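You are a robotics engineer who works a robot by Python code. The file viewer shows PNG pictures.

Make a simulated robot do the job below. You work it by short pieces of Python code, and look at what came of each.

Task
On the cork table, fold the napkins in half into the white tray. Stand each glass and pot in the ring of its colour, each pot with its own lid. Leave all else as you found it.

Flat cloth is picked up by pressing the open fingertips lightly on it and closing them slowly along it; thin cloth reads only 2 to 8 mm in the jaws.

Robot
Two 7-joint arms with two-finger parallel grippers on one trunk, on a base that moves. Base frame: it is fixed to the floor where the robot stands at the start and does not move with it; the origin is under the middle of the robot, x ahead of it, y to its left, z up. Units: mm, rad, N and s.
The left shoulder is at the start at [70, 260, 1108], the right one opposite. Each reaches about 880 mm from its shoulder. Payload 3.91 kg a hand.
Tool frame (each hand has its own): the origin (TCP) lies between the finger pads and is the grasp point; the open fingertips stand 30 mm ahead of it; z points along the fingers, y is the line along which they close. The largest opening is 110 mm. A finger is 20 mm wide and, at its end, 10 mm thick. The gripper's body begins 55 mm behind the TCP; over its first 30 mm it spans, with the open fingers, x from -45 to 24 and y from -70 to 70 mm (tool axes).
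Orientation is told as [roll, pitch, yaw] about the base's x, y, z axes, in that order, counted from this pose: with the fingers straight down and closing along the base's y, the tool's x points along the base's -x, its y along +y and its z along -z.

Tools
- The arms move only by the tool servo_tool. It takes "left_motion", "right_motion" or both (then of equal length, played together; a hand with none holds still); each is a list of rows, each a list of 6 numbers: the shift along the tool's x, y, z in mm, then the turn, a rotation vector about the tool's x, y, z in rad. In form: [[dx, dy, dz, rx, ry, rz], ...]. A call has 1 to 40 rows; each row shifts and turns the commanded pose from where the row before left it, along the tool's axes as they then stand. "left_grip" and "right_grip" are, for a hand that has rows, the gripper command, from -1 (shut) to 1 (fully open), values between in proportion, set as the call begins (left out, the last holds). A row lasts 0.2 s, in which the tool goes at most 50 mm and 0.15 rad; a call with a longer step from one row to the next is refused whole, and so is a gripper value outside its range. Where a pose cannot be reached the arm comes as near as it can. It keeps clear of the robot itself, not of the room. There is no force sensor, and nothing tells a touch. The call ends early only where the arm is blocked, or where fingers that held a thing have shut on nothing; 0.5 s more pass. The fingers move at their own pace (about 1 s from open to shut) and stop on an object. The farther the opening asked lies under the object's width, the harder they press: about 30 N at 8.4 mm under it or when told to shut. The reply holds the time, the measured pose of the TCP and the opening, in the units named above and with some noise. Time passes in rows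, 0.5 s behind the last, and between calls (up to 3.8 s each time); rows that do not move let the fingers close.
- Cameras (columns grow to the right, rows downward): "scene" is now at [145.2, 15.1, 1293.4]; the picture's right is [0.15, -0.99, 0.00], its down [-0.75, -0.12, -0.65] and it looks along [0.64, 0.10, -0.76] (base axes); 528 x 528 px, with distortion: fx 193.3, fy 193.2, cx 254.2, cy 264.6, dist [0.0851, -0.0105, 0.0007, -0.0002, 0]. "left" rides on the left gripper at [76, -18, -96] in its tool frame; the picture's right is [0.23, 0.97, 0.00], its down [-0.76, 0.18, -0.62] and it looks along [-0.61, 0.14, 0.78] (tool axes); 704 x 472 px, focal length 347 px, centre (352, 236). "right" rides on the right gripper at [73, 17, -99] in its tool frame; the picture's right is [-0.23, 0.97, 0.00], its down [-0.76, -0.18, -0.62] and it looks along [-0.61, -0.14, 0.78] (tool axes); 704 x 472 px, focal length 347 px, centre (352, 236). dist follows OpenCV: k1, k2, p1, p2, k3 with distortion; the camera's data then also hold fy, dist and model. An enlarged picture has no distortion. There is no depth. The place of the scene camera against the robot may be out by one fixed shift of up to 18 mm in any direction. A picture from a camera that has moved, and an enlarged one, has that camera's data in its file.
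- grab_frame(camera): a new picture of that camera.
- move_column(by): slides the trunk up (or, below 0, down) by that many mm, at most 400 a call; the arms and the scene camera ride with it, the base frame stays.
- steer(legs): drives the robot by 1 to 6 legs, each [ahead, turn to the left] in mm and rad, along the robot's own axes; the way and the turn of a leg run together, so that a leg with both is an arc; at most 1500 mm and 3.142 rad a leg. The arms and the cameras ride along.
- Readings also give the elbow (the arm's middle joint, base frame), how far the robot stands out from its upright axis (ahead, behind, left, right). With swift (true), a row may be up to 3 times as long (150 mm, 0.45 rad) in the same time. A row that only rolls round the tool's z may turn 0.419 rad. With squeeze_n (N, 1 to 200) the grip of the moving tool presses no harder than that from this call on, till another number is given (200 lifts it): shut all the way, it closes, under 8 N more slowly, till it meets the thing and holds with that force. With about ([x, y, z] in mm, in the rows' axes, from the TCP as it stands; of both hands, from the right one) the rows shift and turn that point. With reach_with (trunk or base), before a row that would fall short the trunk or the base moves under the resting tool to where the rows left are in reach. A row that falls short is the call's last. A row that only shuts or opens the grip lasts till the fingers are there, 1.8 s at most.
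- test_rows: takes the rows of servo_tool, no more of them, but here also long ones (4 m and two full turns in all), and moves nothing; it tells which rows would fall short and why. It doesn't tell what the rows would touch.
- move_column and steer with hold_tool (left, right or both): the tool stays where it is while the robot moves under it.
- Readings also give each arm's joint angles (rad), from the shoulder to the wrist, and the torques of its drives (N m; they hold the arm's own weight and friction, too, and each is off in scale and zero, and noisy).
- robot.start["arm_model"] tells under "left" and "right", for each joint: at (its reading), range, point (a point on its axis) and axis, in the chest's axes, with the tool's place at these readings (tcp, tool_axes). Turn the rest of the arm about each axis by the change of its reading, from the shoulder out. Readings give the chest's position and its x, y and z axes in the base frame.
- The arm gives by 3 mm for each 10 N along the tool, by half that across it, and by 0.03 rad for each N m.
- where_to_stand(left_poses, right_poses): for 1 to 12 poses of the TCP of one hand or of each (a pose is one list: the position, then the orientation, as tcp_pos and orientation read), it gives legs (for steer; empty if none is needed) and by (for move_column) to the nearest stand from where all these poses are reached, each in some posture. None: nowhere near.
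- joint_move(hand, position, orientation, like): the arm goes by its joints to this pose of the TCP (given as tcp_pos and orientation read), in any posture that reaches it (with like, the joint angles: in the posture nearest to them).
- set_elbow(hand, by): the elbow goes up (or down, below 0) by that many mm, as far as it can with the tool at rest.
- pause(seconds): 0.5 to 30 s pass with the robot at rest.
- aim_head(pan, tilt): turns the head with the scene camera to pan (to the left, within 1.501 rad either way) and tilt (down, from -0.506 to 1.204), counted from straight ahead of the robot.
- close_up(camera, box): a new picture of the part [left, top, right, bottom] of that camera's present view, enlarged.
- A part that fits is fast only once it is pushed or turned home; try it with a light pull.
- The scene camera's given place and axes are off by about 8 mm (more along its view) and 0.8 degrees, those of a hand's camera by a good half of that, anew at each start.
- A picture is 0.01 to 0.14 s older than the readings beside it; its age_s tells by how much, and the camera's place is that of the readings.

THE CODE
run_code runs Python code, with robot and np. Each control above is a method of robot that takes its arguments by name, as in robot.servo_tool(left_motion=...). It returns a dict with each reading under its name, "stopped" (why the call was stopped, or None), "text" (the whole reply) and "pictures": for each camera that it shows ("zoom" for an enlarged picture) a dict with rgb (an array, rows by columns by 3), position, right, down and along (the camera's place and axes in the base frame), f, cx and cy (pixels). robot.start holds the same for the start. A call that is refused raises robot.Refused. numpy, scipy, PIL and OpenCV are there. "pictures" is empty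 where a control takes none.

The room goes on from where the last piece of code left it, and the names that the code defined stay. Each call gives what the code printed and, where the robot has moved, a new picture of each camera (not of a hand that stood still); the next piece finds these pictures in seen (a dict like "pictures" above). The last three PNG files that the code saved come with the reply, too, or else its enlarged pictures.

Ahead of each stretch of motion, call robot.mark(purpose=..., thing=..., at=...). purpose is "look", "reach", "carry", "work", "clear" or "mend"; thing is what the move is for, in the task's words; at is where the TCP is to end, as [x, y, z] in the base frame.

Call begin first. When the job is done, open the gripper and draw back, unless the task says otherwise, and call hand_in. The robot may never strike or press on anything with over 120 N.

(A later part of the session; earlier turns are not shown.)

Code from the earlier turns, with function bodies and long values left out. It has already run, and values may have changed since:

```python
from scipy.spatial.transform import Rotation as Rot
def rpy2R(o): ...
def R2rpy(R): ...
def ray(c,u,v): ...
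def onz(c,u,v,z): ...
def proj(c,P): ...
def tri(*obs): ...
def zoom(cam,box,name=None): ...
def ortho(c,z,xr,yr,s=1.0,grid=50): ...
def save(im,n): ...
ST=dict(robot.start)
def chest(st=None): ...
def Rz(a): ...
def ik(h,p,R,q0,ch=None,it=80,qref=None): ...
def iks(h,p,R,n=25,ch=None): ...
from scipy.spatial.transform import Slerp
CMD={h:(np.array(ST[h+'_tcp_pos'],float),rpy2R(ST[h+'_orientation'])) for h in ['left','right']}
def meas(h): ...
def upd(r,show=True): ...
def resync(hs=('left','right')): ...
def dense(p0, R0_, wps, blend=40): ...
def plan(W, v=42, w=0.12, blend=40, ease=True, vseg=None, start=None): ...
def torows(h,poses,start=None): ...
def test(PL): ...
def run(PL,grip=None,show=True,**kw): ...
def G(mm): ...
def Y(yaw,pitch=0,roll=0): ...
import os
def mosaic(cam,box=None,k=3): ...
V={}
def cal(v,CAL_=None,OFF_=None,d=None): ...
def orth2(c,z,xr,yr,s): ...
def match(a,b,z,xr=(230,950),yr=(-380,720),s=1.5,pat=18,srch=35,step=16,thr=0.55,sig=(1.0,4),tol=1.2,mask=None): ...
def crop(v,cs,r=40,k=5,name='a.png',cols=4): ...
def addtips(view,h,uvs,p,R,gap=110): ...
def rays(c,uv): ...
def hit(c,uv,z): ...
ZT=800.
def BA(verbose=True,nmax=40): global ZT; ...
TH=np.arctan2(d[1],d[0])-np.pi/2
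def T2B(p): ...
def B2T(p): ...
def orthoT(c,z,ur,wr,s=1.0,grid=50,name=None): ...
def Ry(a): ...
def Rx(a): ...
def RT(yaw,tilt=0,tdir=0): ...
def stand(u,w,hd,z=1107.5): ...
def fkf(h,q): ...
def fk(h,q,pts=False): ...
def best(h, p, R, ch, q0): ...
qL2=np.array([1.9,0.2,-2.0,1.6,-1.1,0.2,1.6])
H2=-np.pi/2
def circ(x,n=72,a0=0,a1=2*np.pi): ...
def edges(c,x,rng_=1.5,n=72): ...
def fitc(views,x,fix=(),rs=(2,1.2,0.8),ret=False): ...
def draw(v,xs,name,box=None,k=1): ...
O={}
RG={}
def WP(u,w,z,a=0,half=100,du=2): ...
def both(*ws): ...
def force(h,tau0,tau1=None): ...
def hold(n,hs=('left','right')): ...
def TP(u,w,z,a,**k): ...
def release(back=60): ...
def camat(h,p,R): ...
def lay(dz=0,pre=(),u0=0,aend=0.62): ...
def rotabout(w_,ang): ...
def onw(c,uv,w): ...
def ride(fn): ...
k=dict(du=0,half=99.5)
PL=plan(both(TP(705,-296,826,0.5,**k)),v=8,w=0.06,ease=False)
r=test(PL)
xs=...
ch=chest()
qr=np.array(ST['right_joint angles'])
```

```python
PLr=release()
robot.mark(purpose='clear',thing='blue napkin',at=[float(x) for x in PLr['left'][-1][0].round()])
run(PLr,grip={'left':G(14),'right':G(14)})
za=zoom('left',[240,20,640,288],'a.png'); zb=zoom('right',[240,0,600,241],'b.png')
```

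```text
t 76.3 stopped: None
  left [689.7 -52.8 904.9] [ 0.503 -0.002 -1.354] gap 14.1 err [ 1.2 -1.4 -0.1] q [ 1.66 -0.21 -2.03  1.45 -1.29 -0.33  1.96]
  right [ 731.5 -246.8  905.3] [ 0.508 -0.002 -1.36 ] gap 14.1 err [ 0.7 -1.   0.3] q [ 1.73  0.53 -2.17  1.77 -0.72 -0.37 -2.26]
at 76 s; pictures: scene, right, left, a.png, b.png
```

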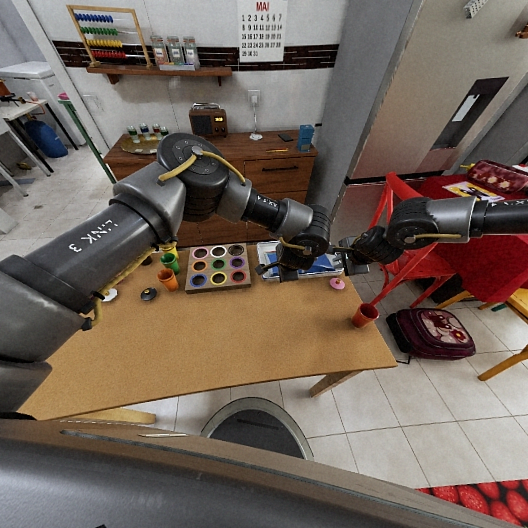

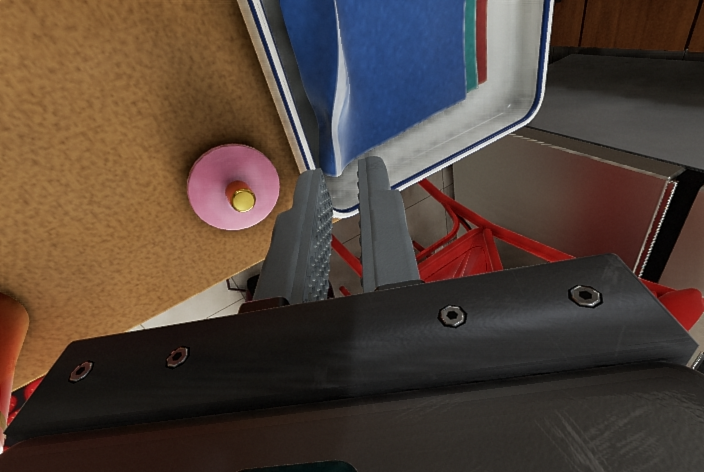

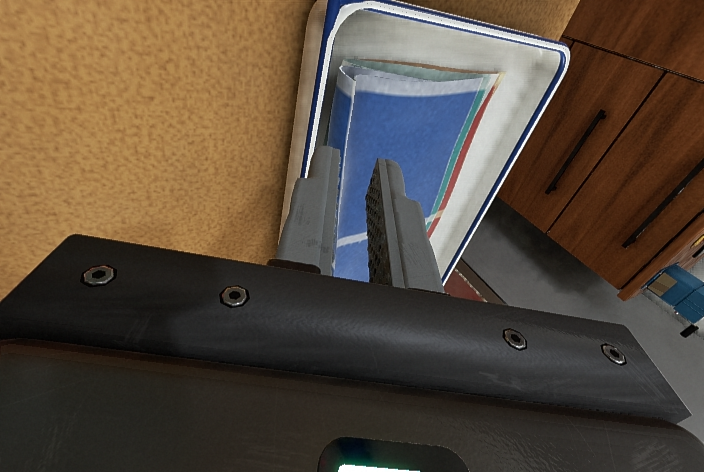

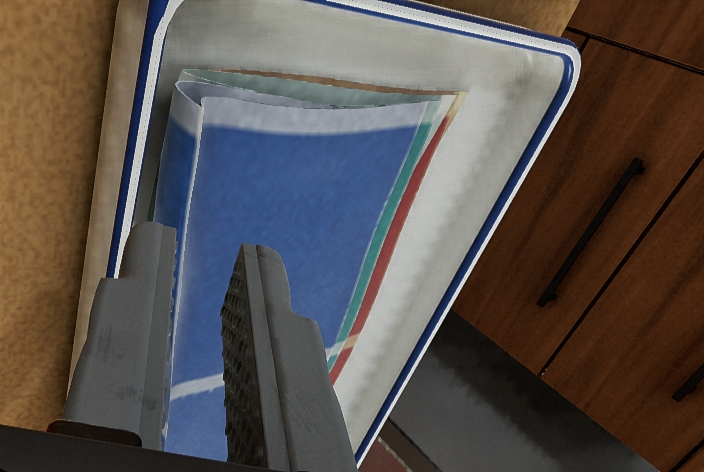

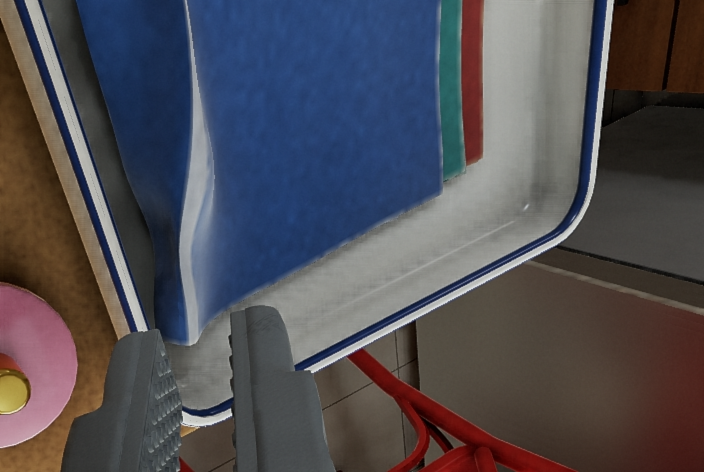

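```python
za['cam']='left'; zb['cam']='right'
print('left end',onw(cal(za),[(202,97),(188,103),(175,85),(200,82),(260,90),(425,101),(300,103),(183,70),(443,97),(467,93)],-172))
print('mid stripe',onw(cal(za),[(172,392),(222,382),(335,347)],-297))
print('right end',onw(cal(zb),[(188,344),(160,340),(205,325),(440,195),(463,178),(482,160)],-420))
print(B2T(hit(cal(za),[(425,101),(335,347)],812)).round(),B2T(hit(cal(zb),[(440,195),(440,0)],812)).round(),B2T(hit(cal(zb),[(78,0),(130,180)],815)).round(),B2T(hit(cal(zb),[(187,0),(195,150)],830)).round())
zs=zoom('scene',[255,215,345,305],'a.png')
```

```text
left end [[ 699. -172.  827.]
 [ 691. -172.  834.]
 [ 695. -172.  818.]
 [ 707. -172.  812.]
 [ 729. -172.  814.]
 [ 819. -172.  802.]
 [ 738. -172.  823.]
 [ 707. -172.  801.]
 [ 842. -172.  792.]
 [ 873. -172.  778.]]
mid stripe [[ 723. -297.  818.]
 [ 750. -297.  817.]
 [ 828. -297.  805.]]
right end [[ 693. -420.  826.]
 [ 689. -420.  816.]
 [ 703. -420.  820.]
 [ 812. -420.  808.]
 [ 828. -420.  803.]
 [ 845. -420.  796.]]
[[ 808. -170.  812.]
 [ 820. -291.  812.]] [[ 808. -418.  812.]
 [ 810. -358.  812.]] [[ 696. -331.  815.]
 [ 695. -373.  815.]] [[ 716. -336.  830.]
 [ 709. -368.  830.]]
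at 76 s; pictures: a.png
```

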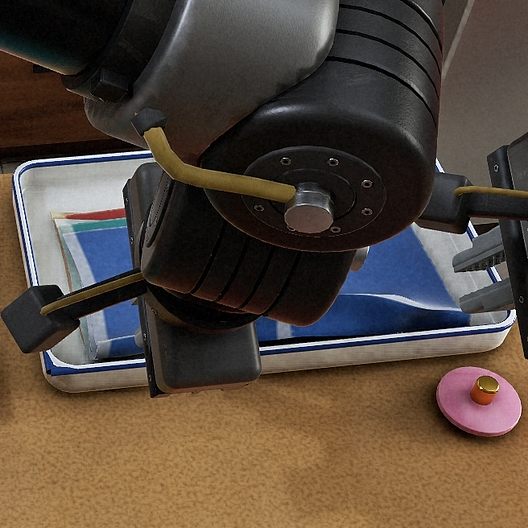

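```python
cb=B2T(chest()[0]); hd0=np.arctan2(chest()[1][1,0],chest()[1][0,0])-TH; print(cb,hd0)
for hd in(0.15,0.25,0.35,0.45):
  for yaw in(-3*np.pi/4,):
    ch=stand(cb[0],cb[1],hd,cb[2])
    print(hd,round(yaw,2),[(float(x[0]),float(x[1][6].round(1))) for x in[best('right',T2B([*p[:2],z]),RT(yaw),ch,qr+[0,0,0,0,0,0,0.6]) for p,zs_ in((O['red'],(885,980)),(RG['red'],(889,980)),(O['pinklid'],(843,950)),(RG['pinkpot'],(893,950))) for z in zs_]])
```

```text
[ 128.468  -30.901 1225.9  ] -0.2709299687733949
0.15 -2.36 [(0.17, -1.3), (0.04, -1.1), (0.43, -0.9), (0.41, -0.8), (0.41, -1.5), (0.27, -1.4), (-9.0, -0.3), (-9.0, -0.3)]
0.25 -2.36 [(0.12, -1.3), (-1.1, 1.6), (0.42, -0.8), (0.41, -0.7), (0.39, -1.5), (0.21, -1.4), (-9.0, -0.2), (-0.44, -0.6)]
0.35 -2.36 [(-0.94, 1.6), (-1.11, 1.5), (0.42, -0.7), (0.39, -0.7), (0.37, -1.5), (0.08, -1.4), (-0.19, -0.9), (-0.11, -1.0)]
0.45 -2.36 [(-1.71, 1.6), (-1.15, 1.4), (0.41, -0.7), (0.37, -0.6), (0.33, -1.5), (-4.36, -7.4), (0.25, -1.2), (0.27, -1.2)]
at 76 s; pictures: none, as the robot has not moved
```

```python
resync()
YL=RT(-np.pi/4); YR=RT(-3*np.pi/4)
def P3(x,z): return T2B([x[0],x[1],z])
def mk(purpose,thing,p): robot.mark(purpose=purpose,thing=thing,at=[float(round(x)) for x in p])
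def mid(Ra,Rb,s): return Slerp([0,1],Rot.from_matrix([Ra,Rb]))(s).as_matrix()
g=O['orange']
PL=plan({'left':[(T2B([680,-90,955]),mid(CMD['left'][1],YL,0.4)),(P3(g,958),YL),(P3(g,920),YL)],
         'right':[(T2B([610,-405,955]),mid(CMD['right'][1],YR,0.4)),(P3(O['red'],965),YR),(P3(O['red'],955),YR)]},vseg=[42,42,25],blend=[60,30])
r=test(PL)
if 'every row' in r['text']:
    mk('reach','orange glass',P3(g,885)); run(PL,grip={'left':G(66),'right':G(66)})
    ztr=zoom('scene',[250,215,360,325]); ztr['cam']='scene'; save(ztr['rgb'],'b.png'); orthoT(cal(ztr),815,(650,900),(-480,-110),2,grid=25,name='a.png');
```

```text
every row is in reach
t 79.9 stopped: None
  left [643.9 333.5 919.6] [ 0.003 -0.002 -0.567] gap 65.6 err [-1.4 -0.  -0.4] q [ 1.81  0.83 -2.12  1.86 -1.17  0.05  2.05]
  right [ 572.9 -304.5  955.8] [-0.004  0.    -2.14 ] gap 65.9 err [0.2 0.3 0.8] q [ 1.91  0.67 -2.12  2.08 -1.15  0.08 -1.27]
at 80 s; pictures: scene, right, left, b.png, a.png
```

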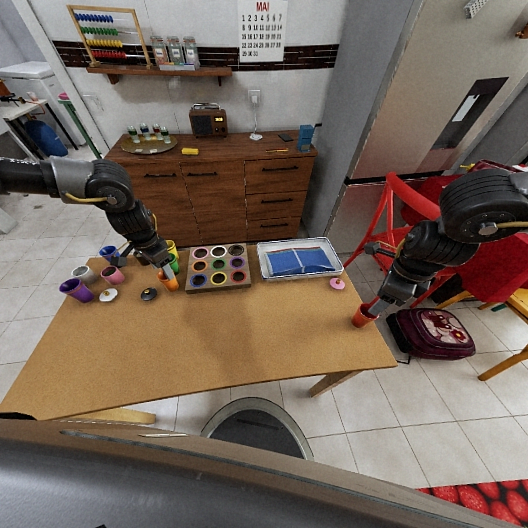

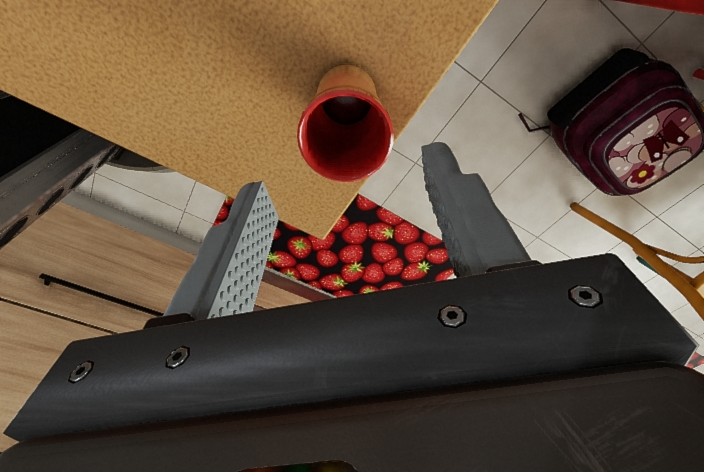

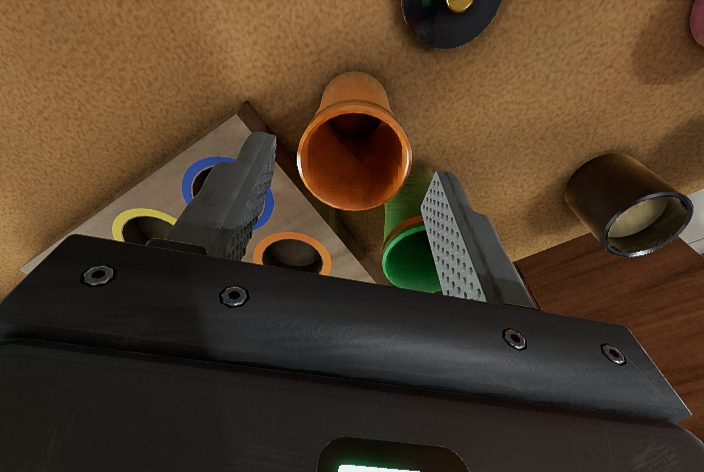

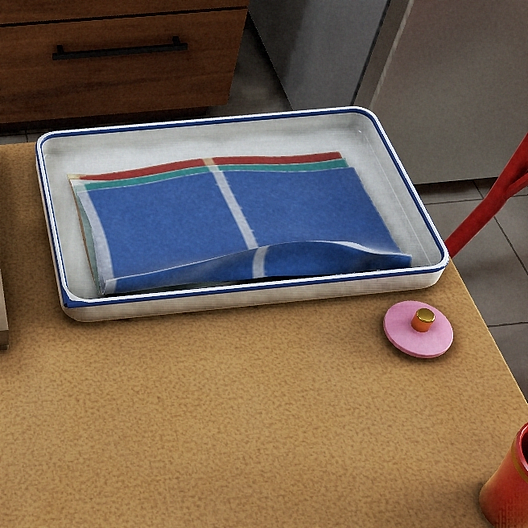

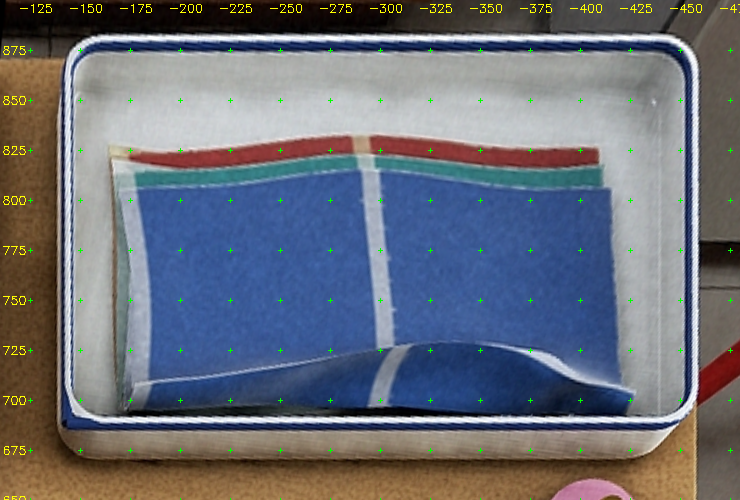

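```python
def view(h,box,name=None):
    z=zoom(h,box); z['cam']=h; z['cx']-=0.5; z['cy']-=0.5
    if name: save(z['rgb'],name)
    return cal(z)
def clean():
    for fn in os.listdir('.'):
        if fn.endswith('_zoom.png'): os.remove(fn)
c=view('left',[170,60,510,288])
x=fitc([c],[*O['orange'][:2],876.9,26],fix=(2,3),rs=(1.5,0.8,0.5),ret=True); print(x, B2T(meas('left')[0]))
x2=fitc([c],np.r_[RG['orange'][:2],827,29.4],fix=(2,3),rs=(1.5,0.8),ret=True); print(x2,RG['orange'])
x3=fitc([c],np.r_[RG['blue'][:2],827,29.4],fix=(2,3),rs=(1.5,0.8),ret=True); print(x3,RG['blue'])
draw(c,[x[0],x2[0],x3[0],np.r_[x[0][:2],800,20.2]],'a.png',k=1.5)
c=view('right',[230,40,470,200]); x=fitc([c],[*O['red'][:2],876.9,26],fix=(2,3),rs=(1.5,0.8,0.5),ret=True); print(x, B2T(meas('right')[0])); clean()
```

```text
(array([701.435, 188.611, 876.9  ,  26.   ]), np.float64(0.06333519861551196), 72) [700.057 189.077 919.6  ]
(array([768.438,  91.778, 827.   ,  29.4  ]), np.float64(0.04724534402982172), 43) [768.489  92.18  827.106  29.459]
(array([700.472,  91.779, 827.   ,  29.4  ]), np.float64(0.06014910760194425), 49) [700.424  92.181 827.011  29.406]
(array([ 494.741, -419.967,  876.9  ,   26.   ]), np.float64(0.10381561856504717), 71) [ 495.123 -419.271  955.8  ]
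at 80 s; pictures: a.png
```

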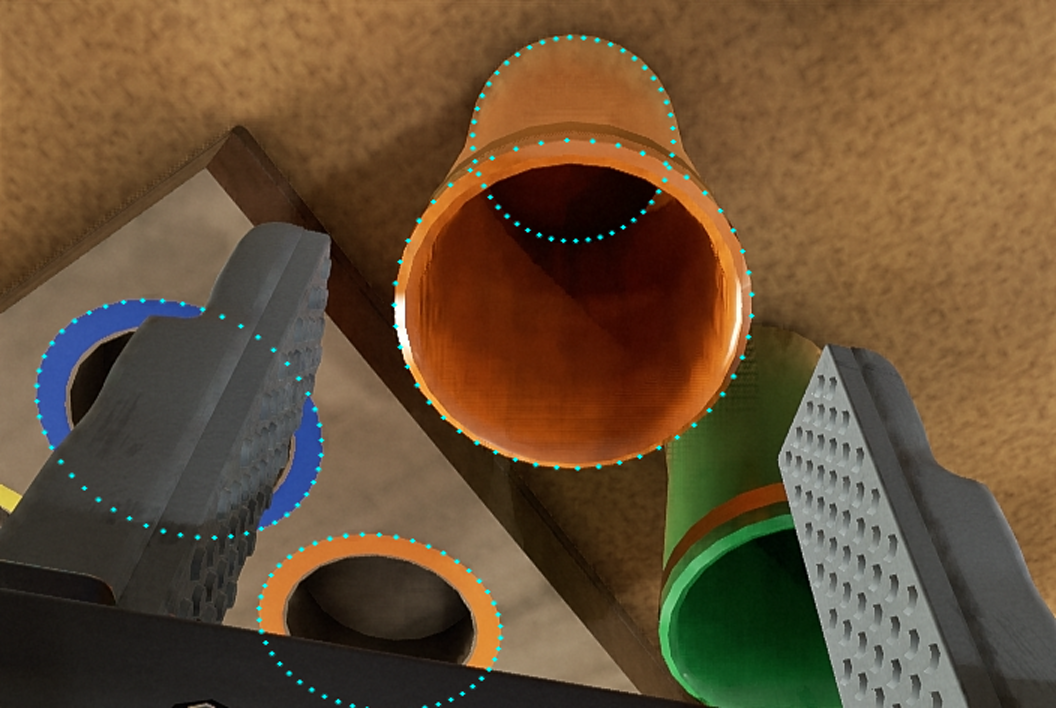

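```python
ZT=798.8; ZB=827.0; ZF=805.0
HGT={k_:(52 if 'pot' in k_ else 78) for k_ in RG}
LOC={k_:(O[k_][:2].copy(),ZT+HGT[k_]) for k_ in RG}
LOC.update({k_:(O[k_][:2].copy(),826) for k_ in['whitelid','blacklid','pinklid']})
NM=lambda k_:k_.replace('pot',' pot').replace('lid',' lid') if('pot' in k_ or 'lid' in k_) else k_+' glass'
def topnear(a,b,skip=(),rad=78):
    a=np.array(a[:2],float); b=np.array(b[:2],float); t=ZB
    for k_,(p,z) in LOC.items():
        if k_ in skip: continue
        s=np.clip((p-a)@(b-a)/((b-a)@(b-a)+1e-9),0,1)
        if np.linalg.norm(a+s*(b-a)-p)<rad: t=max(t,z)
    return t
def go(h,wps,grip=None,check=True,**kw):
    sq=kw.pop('squeeze_n',None)
    PL=plan({h:wps},**kw)
    if check:
        r=robot.test_rows(**{h+'_motion':torows(h,PL[h][:40])})
        if 'every row' not in r['text']: print(r['text'][:600]); raise RuntimeError('reach')
    r=run(PL,grip=None if grip is None else {h:grip},show=False,**({} if sq is None else {'squeeze_n':sq}))
    print(h,'t',r['t'],B2T(meas(h)[0]).round(1),'err',B2T(meas(h)[0]-CMD[h][0]).round(1),'rot',Rot.from_matrix(meas(h)[1]@CMD[h][1].T).as_rotvec().round(3),'gap',ST[h+'_finger_gap'])
    return r
def grip(h,g,n=1,sq=None):
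    r=run({h:[CMD[h]]*n},grip={h:g},show=False,**({} if sq is None else {'squeeze_n':sq})); print('grip',h,'t',r['t'],ST[h+'_finger_gap'],B2T(meas(h)[0]).round(1)); return r
GZ={k_:(861.0 if 'pot' in k_ else 884.0) for k_ in RG}
HOLD={}
def take(h,k_,R):
    grip(h,-1,1,20); HOLD[h]=(k_,meas(h)[0][2]-ZT)   # TCP height over the vessel's foot
    assert 44<ST[h+'_finger_gap']<55
def carry(h,k_,R,via=()):
    a=B2T(CMD[h][0]); b=RG[k_]; off=HOLD[h][1]
    zc=topnear(a,b,[k_])+16+off; zh=ZB+7+off
    mk('carry',NM(k_),P3(b,ZF+off))
    go(h,[(P3(a,zc+6),R)]+list(via)+[(P3(b,zc+6),R),(P3(b,zh),R)],vseg=[28]+[36]*(len(via)+1)+[20],blend=22,w=0.1)
def aim(h,k_,name='a.png'):
    off=HOLD[h][1]; p=B2T(meas(h)[0]); zf=p[2]-off; pot='pot' in k_
    c=view(h,[190,50,520,300] )
    rim=fitc([c],[p[0],p[1],zf+HGT[k_],24.3 if pot else 26],fix=(2,3),rs=(1.5,0.8,0.5),ret=True)
    ring=fitc([c],np.r_[RG[k_][:2],ZB,33 if pot else 29.4],fix=(2,3),rs=(1.2,0.6),ret=True)
    foot=np.r_[rim[0][:2],zf+1,24.2 if pot else 20.2]
    print('tcp',p.round(1),'rim',rim[0][:2].round(1),round(rim[1],2),rim[2],'ring',ring[0][:2].round(1),round(ring[1],2),ring[2],'nominal',RG[k_][:2].round(1))
    draw(c,[rim[0],ring[0],foot],name,k=1.4); clean()
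    return rim[0][:2],ring[0][:2]
resync(['left'])
go('left',[(P3(O['orange'],884),YL)],v=18)
take('left','orange',YL); carry('left','orange',YL); a_=aim('left','orange')
```

```text
left t 80.9 [702.4 188.  883.3] err [ 1.  -0.8 -0.7] rot [-0.003  0.005 -0.002] gap 65.6
grip left t 82.1 49.4 [702.1 188.6 883.8]
left t 84.8 [769.1  91.6 919. ] err [ 0.6 -0.6 -0. ] rot [-0.001  0.004 -0.002] gap 49.4
tcp [769.1  91.6 919. ] rim [768.4  92. ] 0.1 67 ring [768.5  91.8] 0.09 58 nominal [768.5  92.2]
at 85 s; pictures: scene, left, a.png
```

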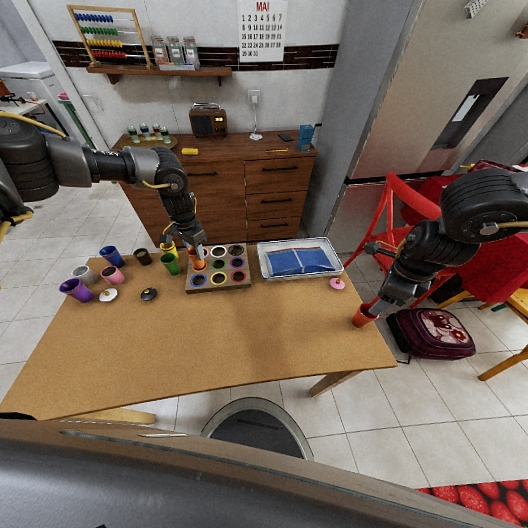

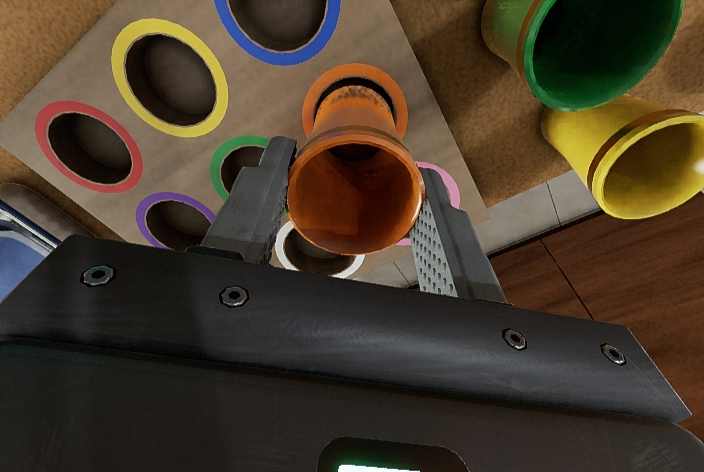

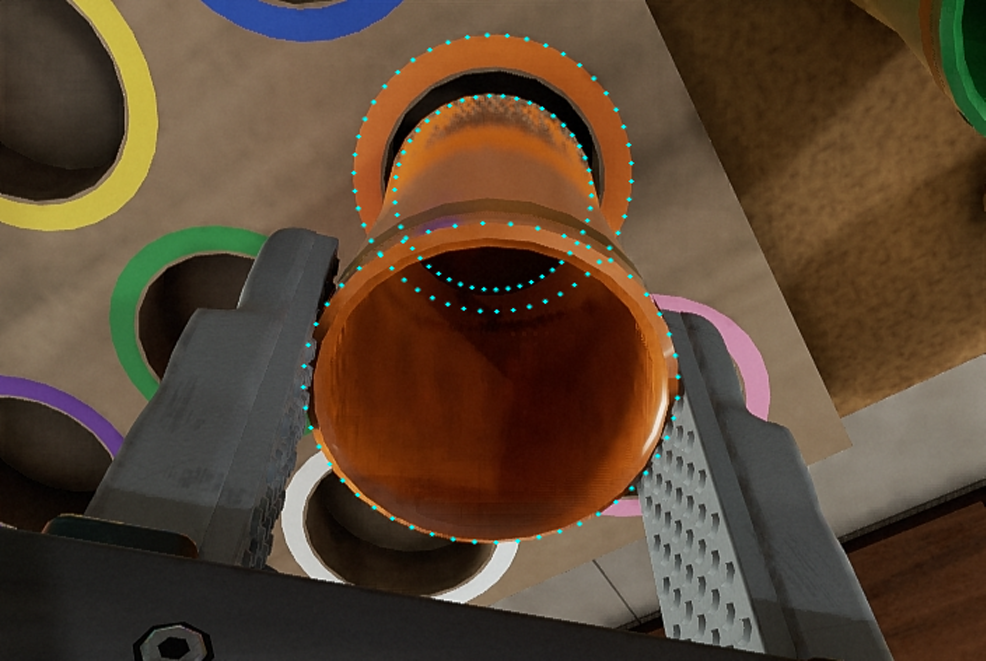

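```python
def lower(h,k_,a_,press=0.8):
    d=a_[1]-a_[0]; assert np.linalg.norm(d)<4
    p,R=CMD[h]; q=B2T(p); dz=(ZF+HOLD[h][1]-press)-meas(h)[0][2]
    tau0=ST[h+'_joint torques']
    go(h,[(T2B([q[0]+d[0],q[1]+d[1],q[2]-4]),R),(T2B([q[0]+d[0],q[1]+d[1],q[2]+dz+5]),R),(T2B([q[0]+d[0],q[1]+d[1],q[2]+dz]),R)],vseg=[6,11,5],blend=0,ease=False,check=False)
    print('foot z',round(meas(h)[0][2]-HOLD[h][1],1),'force',force(h,tau0))
lower('left','orange',a_)
```

```text
left t 86.0 [769.4  90.8 891.7] err [ 0.8 -1.1  2.5] rot [ 0.002 -0.001 -0.001] gap 49.4
foot z 806.7 force [ 0.6 -0.   7.7]
at 86 s; pictures: scene, left
```

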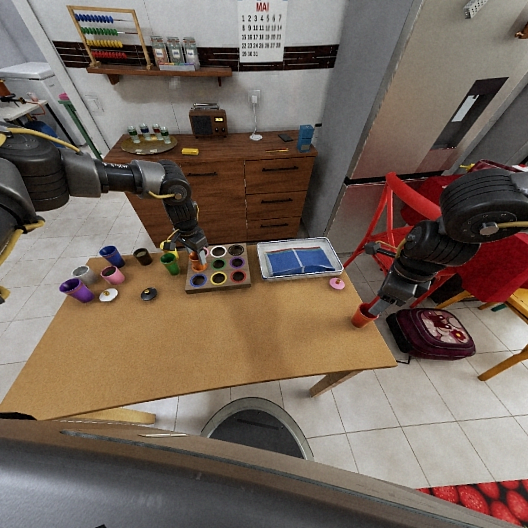

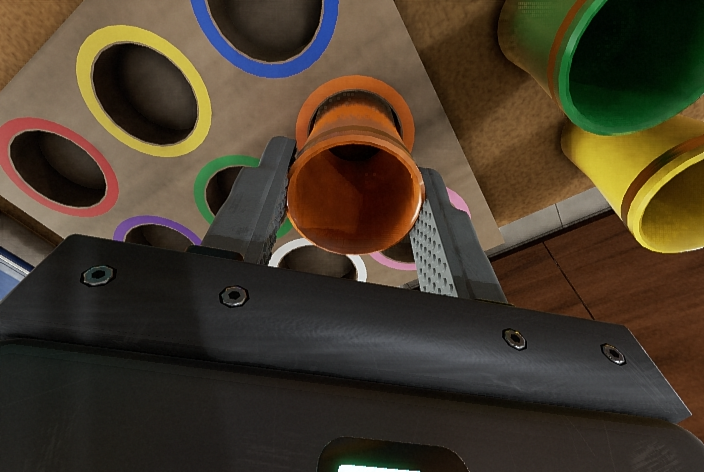

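```python
ZF=806.8
def letgo(h,k_,op=66):
    p,R=CMD[h]; mk('clear',NM(k_),p+[0,0,45]); grip(h,G(op),1)
    LOC[k_]=(RG[k_][:2].copy(),ZF+HGT[k_]); HOLD.pop(h,None)
def reach(h,k_,R,z=None,op=None,clear=14):
    a=B2T(CMD[h][0]); b=O[k_]; z=z or GZ[k_]
    zc=topnear(a,b,rad=90)+30+clear
    mk('reach',NM(k_),P3(b,z))
    go(h,[(P3(a,zc+6),CMD[h][1]),(P3(b,zc+6),R),(P3(b,z+16),R),(P3(b,z),R)],grip=None if op is None else G(op),vseg=[30,42,26,14],blend=[18,18,0])
letgo('left','orange'); reach('left','green',YL); take('left','green',YL); carry('left','green',YL); a_=aim('left','green')
```

```text
grip left t 87.1 65.4 [769.1  92.  889.1]
left t 89.2 [775.  191.7 883.8] err [ 0.4 -0.8 -0.2] rot [-0.003  0.002 -0.001] gap 65.4
grip left t 90.6 51.5 [774.7 191.8 883.8]
left t 93.7 [768.9  19.3 918.7] err [ 0.4 -0.9 -0.3] rot [-0.002  0.001 -0.001] gap 51.5
tcp [768.9  19.3 918.7] rim [768.4  19.7] 0.09 72 ring [768.6  19.8] 0.05 58 nominal [768.5  20.1]
at 94 s; pictures: scene, left, a.png
```

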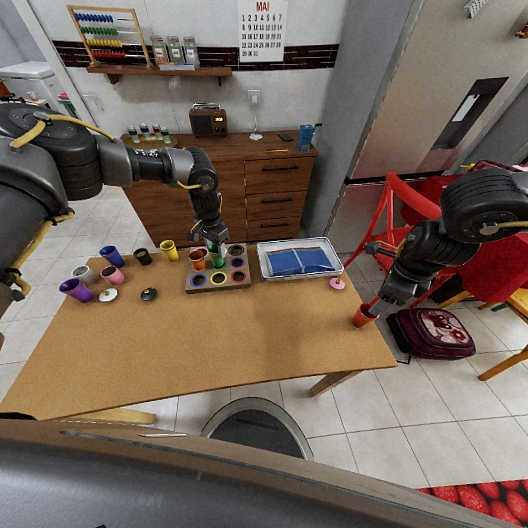

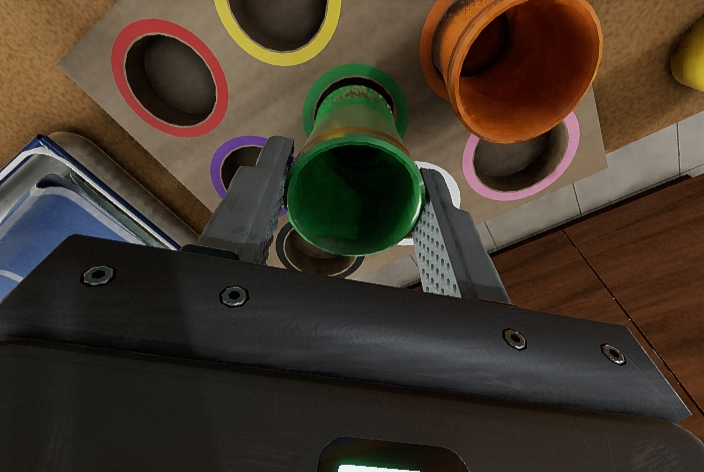

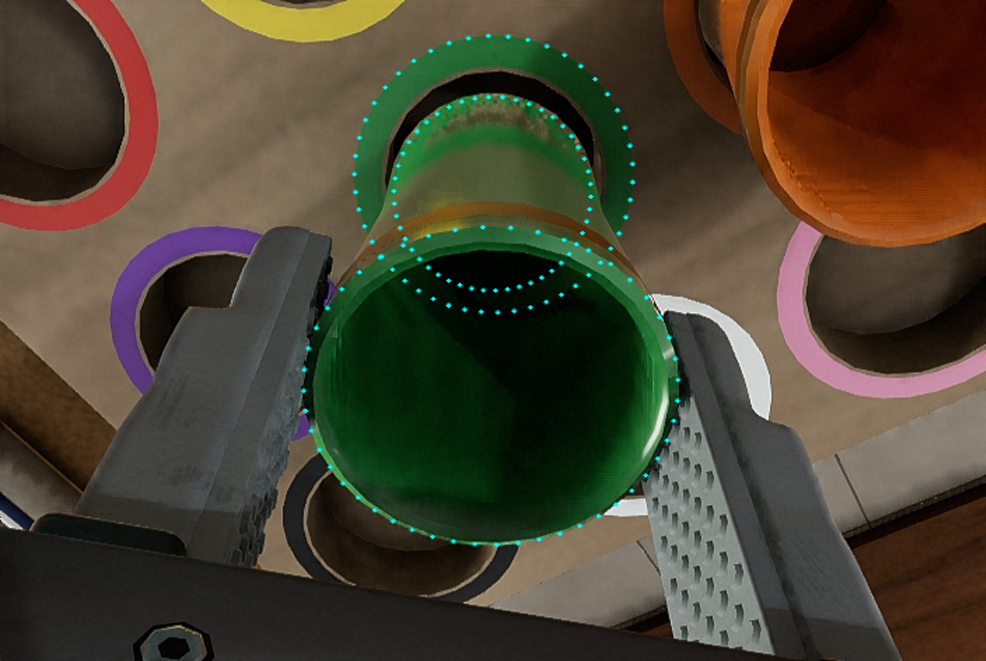

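```python
def seat(h,k_,a_):
    lower(h,k_,a_); f=meas(h)[0][2]-HOLD[h][1]
    assert abs(f-ZF)<2,('not seated',f)
    letgo(h,k_)
def fetch(h,k_,R,**kw):
    reach(h,k_,R,**kw); take(h,k_,R); carry(h,k_,R); return aim(h,k_)
seat('left','green',a_); a_=fetch('left','yellow',YL)
```

```text
left t 94.8 [768.8  19.9 891.4] err [ 0.1 -0.4  0.1] rot [-0.001  0.003 -0.001] gap 51.5
foot z 806.4 force [ 0.2 -0.1 -0.9]
grip left t 95.6 66.6 [769.1  19.8 891.1]
left t 97.9 [847.4 206.  883.4] err [ 1.  -0.6 -0.6] rot [-0.002  0.004 -0.001] gap 66.6
grip left t 99.2 50.9 [847.3 205.9 883.2]
left t 102.5 [701.2  19.6 918.1] err [ 0.7 -0.6 -0.3] rot [-0.001  0.003 -0.001] gap 50.9
tcp [701.2  19.6 918.1] rim [700.9  19.9] 0.11 70 ring [700.6  20.1] 0.06 50 nominal [700.5  20.1]
at 103 s; pictures: scene, left, a.png
```

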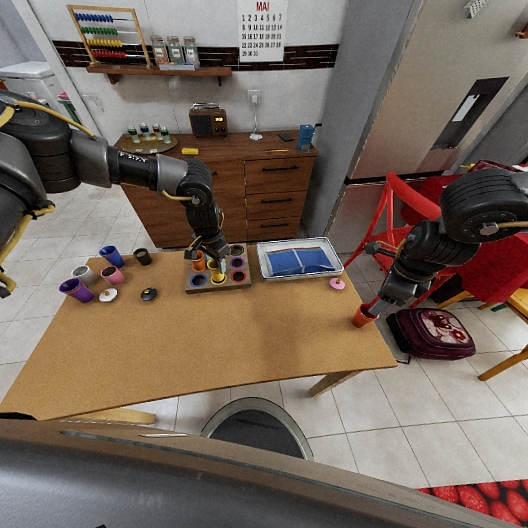

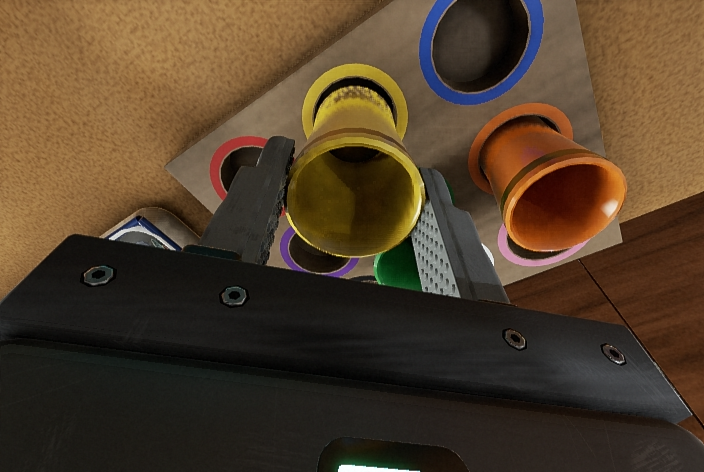

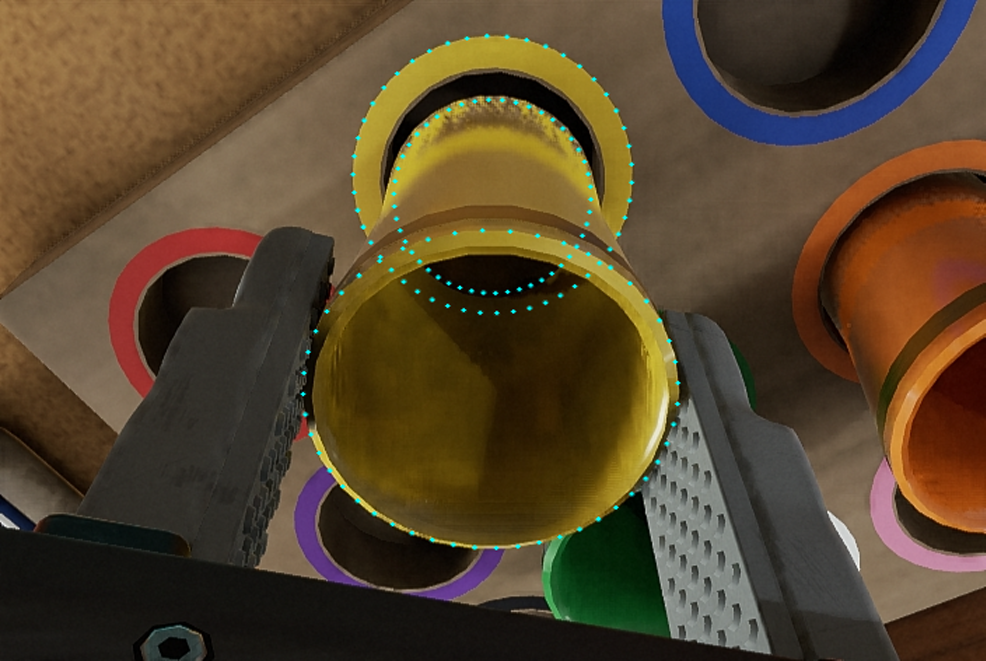

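```python
seat('left','yellow',a_); a_=fetch('left','purple',YL)
```

```text
left t 103.6 [700.6  19.  891.4] err [ 0.5 -1.3  0.7] rot [-0.001  0.003 -0.003] gap 50.9
foot z 807.0 force [ 0.4 -0.5 -0.6]
grip left t 104.2 65.9 [699.8  20.1 891.3]
left t 107.8 [694.7 462.6 882.9] err [ 0.9  0.3 -1.1] rot [-0.003  0.005 -0.003] gap 65.9
grip left t 109.0 50.6 [694.9 462.3 883.6]
left t 114.3 [768.6 -52.7 919. ] err [-0.1 -0.7  0.2] rot [-0.001  0.003 -0.003] gap 50.6
tcp [768.6 -52.7 919. ] rim [768.4 -52.6] 0.14 66 ring [768.7 -52.2] 0.06 57 nominal [768.6 -52. ]
at 114 s; pictures: scene, left, a.png
```

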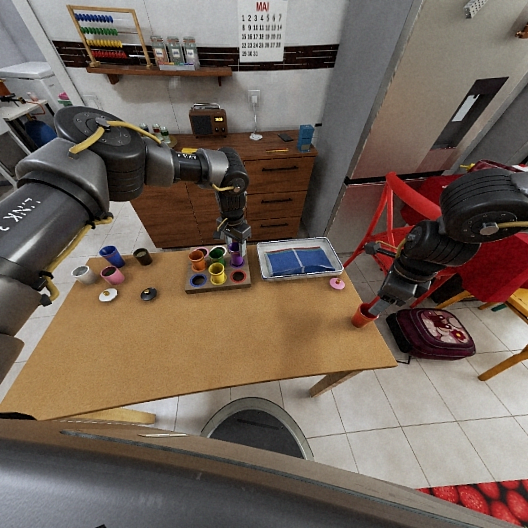

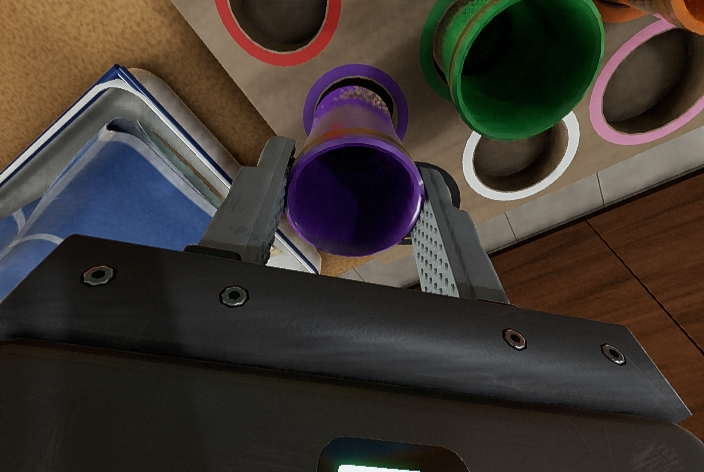

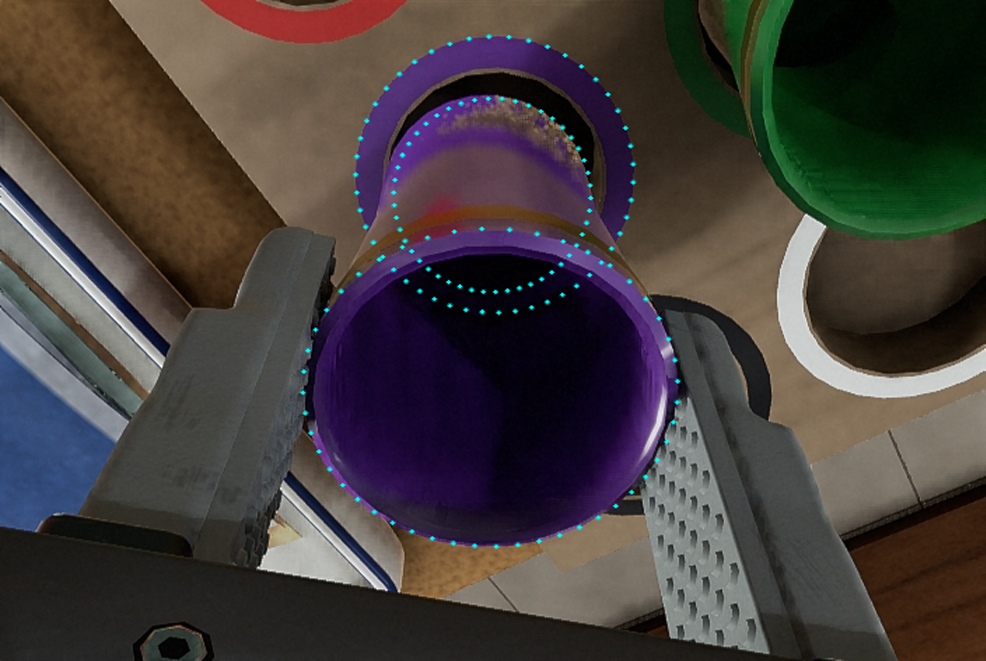

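```python
a_=(a_[0]+np.array([-0.6,-0.8]),a_[1])
seat('left','purple',a_); a_=fetch('left','blue',YL)
```

```text
left t 115.3 [769.6 -51.8 891.9] err [ 0.1 -1.   1.3] rot [-0.001  0.003 -0.003] gap 50.6
foot z 807.1 force [-0.2  0.3  3. ]
grip left t 115.8 66.6 [769.9 -51.9 890.3]
left t 119.4 [837.6 406.  883. ] err [ 0.3 -0.6 -1. ] rot [-0.     0.005 -0.003] gap 66.6
grip left t 120.5 50.6 [838.  405.4 883.5]
left t 124.5 [699.5  91.7 918.6] err [-0.9 -0.5 -0.1] rot [-0.002  0.005 -0.003] gap 50.6
tcp [699.5  91.7 918.6] rim [699.1  92. ] 0.09 71 ring [700.6  91.8] 0.05 55 nominal [700.4  92.2]
at 124 s; pictures: scene, left, a.png
```

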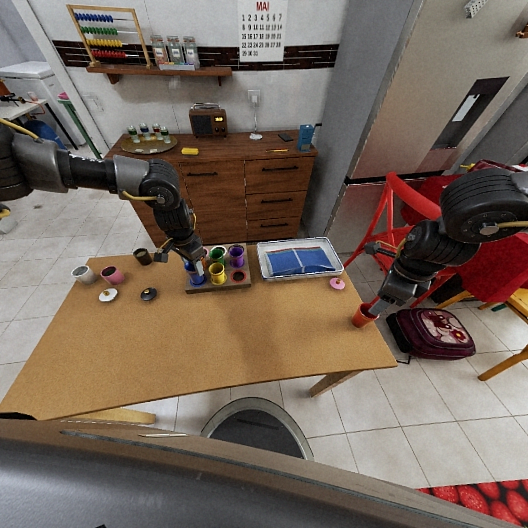

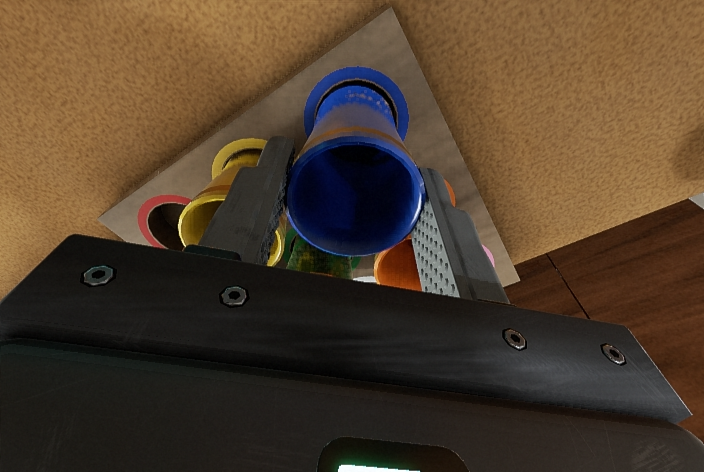

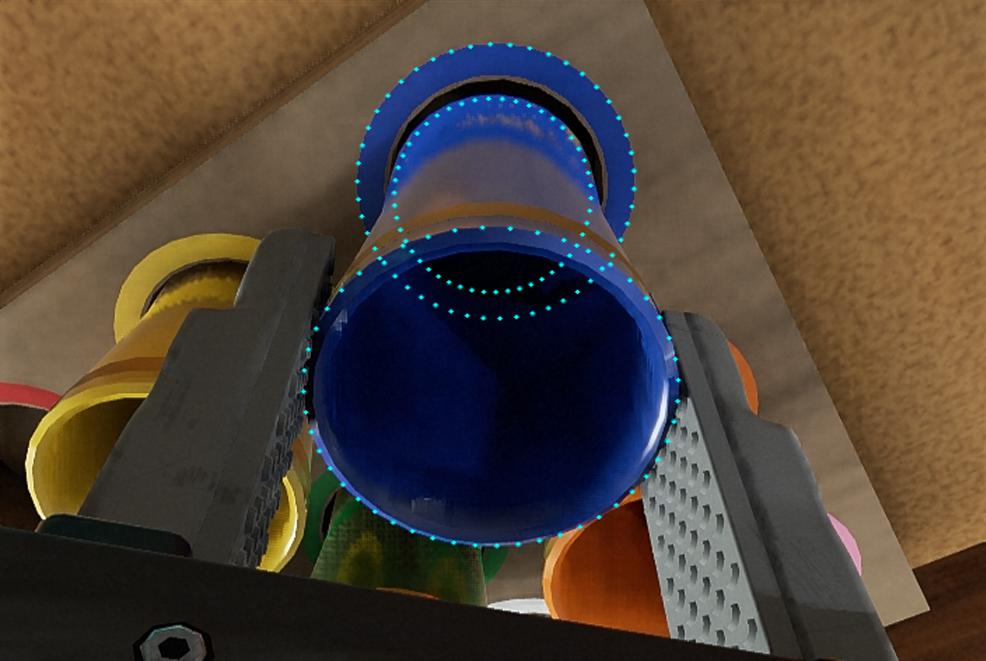

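```python
seat('left','blue',a_); a_=fetch('left','blackpot',YL)
```

```text
left t 125.5 [701.4  90.9 891.1] err [-0.4 -1.1  0.3] rot [-0.     0.004 -0.003] gap 50.6
foot z 806.4 force [ 0.9 -0.4  1.5]
grip left t 126.3 65.6 [701.5  90.8 890.8]
left t 129.1 [842.1 309.5 860.6] err [ 0.  -1.4 -0.4] rot [-0.001  0.004 -0.005] gap 65.6
grip left t 130.3 47.8 [841.7 309.9 860. ]
left t 134.4 [835.7 -53.6 895. ] err [-1.1 -1.6 -0.2] rot [-0.009  0.003 -0.003] gap 47.7
tcp [835.7 -53.6 895. ] rim [835.7 -53.9] 0.18 71 ring [836.7 -52.7] 0.04 44 nominal [836.8 -52. ]
at 134 s; pictures: scene, left, a.png
```

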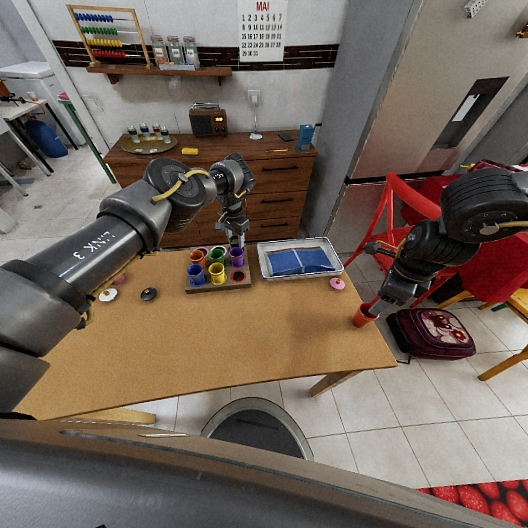

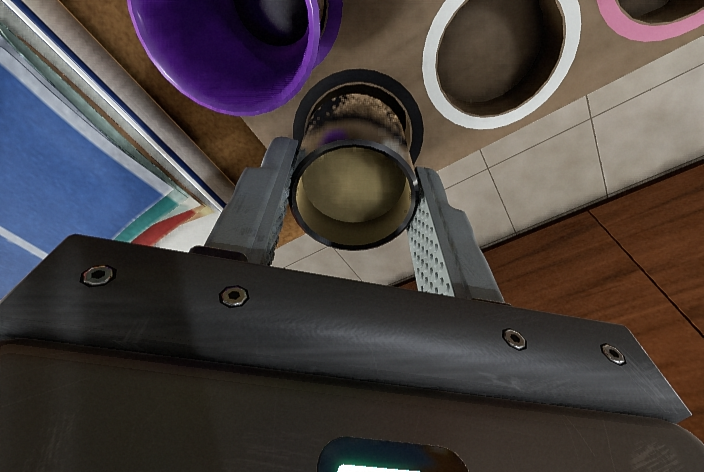

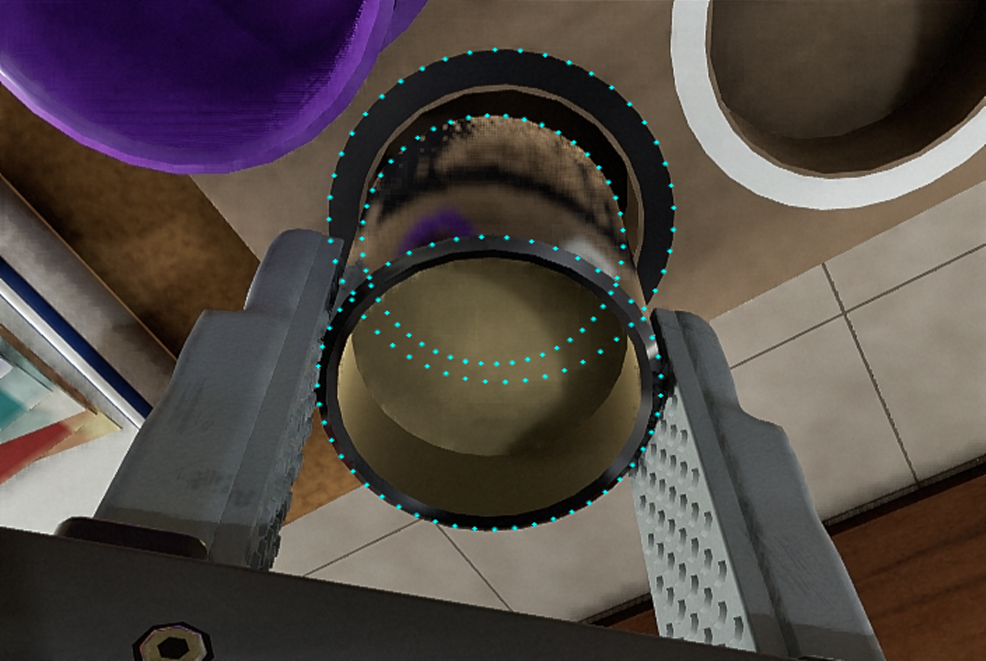

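```python
def seat(h,k_,a_):
    lower(h,k_,a_); f=meas(h)[0][2]-HOLD[h][1]
    assert abs(f-ZF)<2,('not seated',f)
    letgo(h,k_,63 if 'pot' in k_ else 66)
seat('left','blackpot',a_); a_=fetch('left','pinkpot',YL)
```

```text
left t 135.6 [836.7 -52.5 868.4] err [-1.2 -1.6  1. ] rot [-0.005  0.001 -0.003] gap 47.7
foot z 807.2 force [-1.5  0.6  4. ]
grip left t 136.2 62.7 [836.8 -52.9 866.9]
left t 140.0 [759.6 390.7 859.9] err [-0.6 -0.7 -1.1] rot [-0.005  0.005 -0.003] gap 62.7
grip left t 141.3 48.2 [759.9 390.8 860.5]
left t 145.2 [835.7  91.6 895. ] err [-0.9 -0.6 -0.7] rot [-0.004  0.003 -0.003] gap 48.2
tcp [835.7  91.6 895. ] rim [835.4  91.8] 0.1 64 ring [836.4  91.6] 0.04 45 nominal [836.7  92.2]
at 145 s; pictures: scene, left, a.png
```

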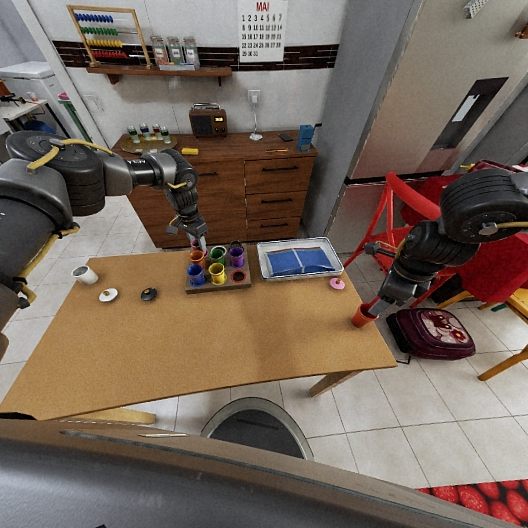

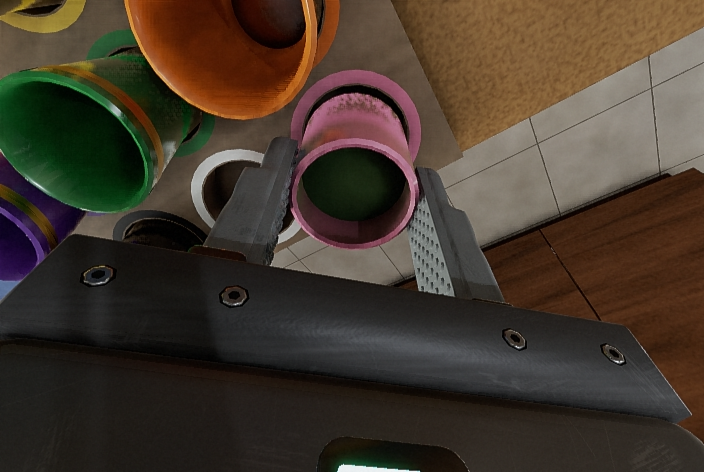

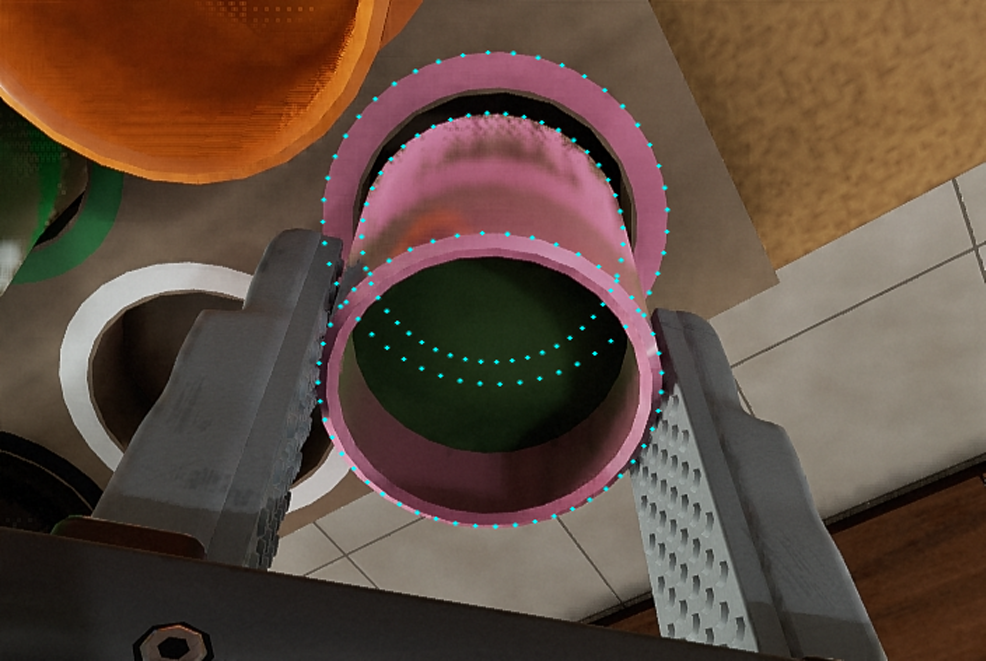

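```python
seat('left','pinkpot',a_); a_=fetch('left','whitepot',YL)
```

```text
left t 146.3 [837.   91.9 868.8] err [-0.7 -0.2  0.4] rot [-0.004  0.003 -0.002] gap 48.2
foot z 807.1 force [-0.4 -0.9 -0.3]
grip left t 147.2 63.0 [836.4  91.8 868.3]
left t 150.9 [772.3 483.2 860.3] err [-0.5  0.4 -0.7] rot [-0.005  0.005 -0.003] gap 63.0
grip left t 152.0 48.0 [772.6 483.4 860.1]
left t 156.7 [835.7  20.2 896.1] err [-1.   0.1  0.8] rot [-0.004  0.003 -0.003] gap 48.0
tcp [835.7  20.2 896.1] rim [836.2  19.2] 0.18 69 ring [836.5  19.5] 0.05 44 nominal [836.7  20.1]
at 157 s; pictures: scene, left, a.png
```

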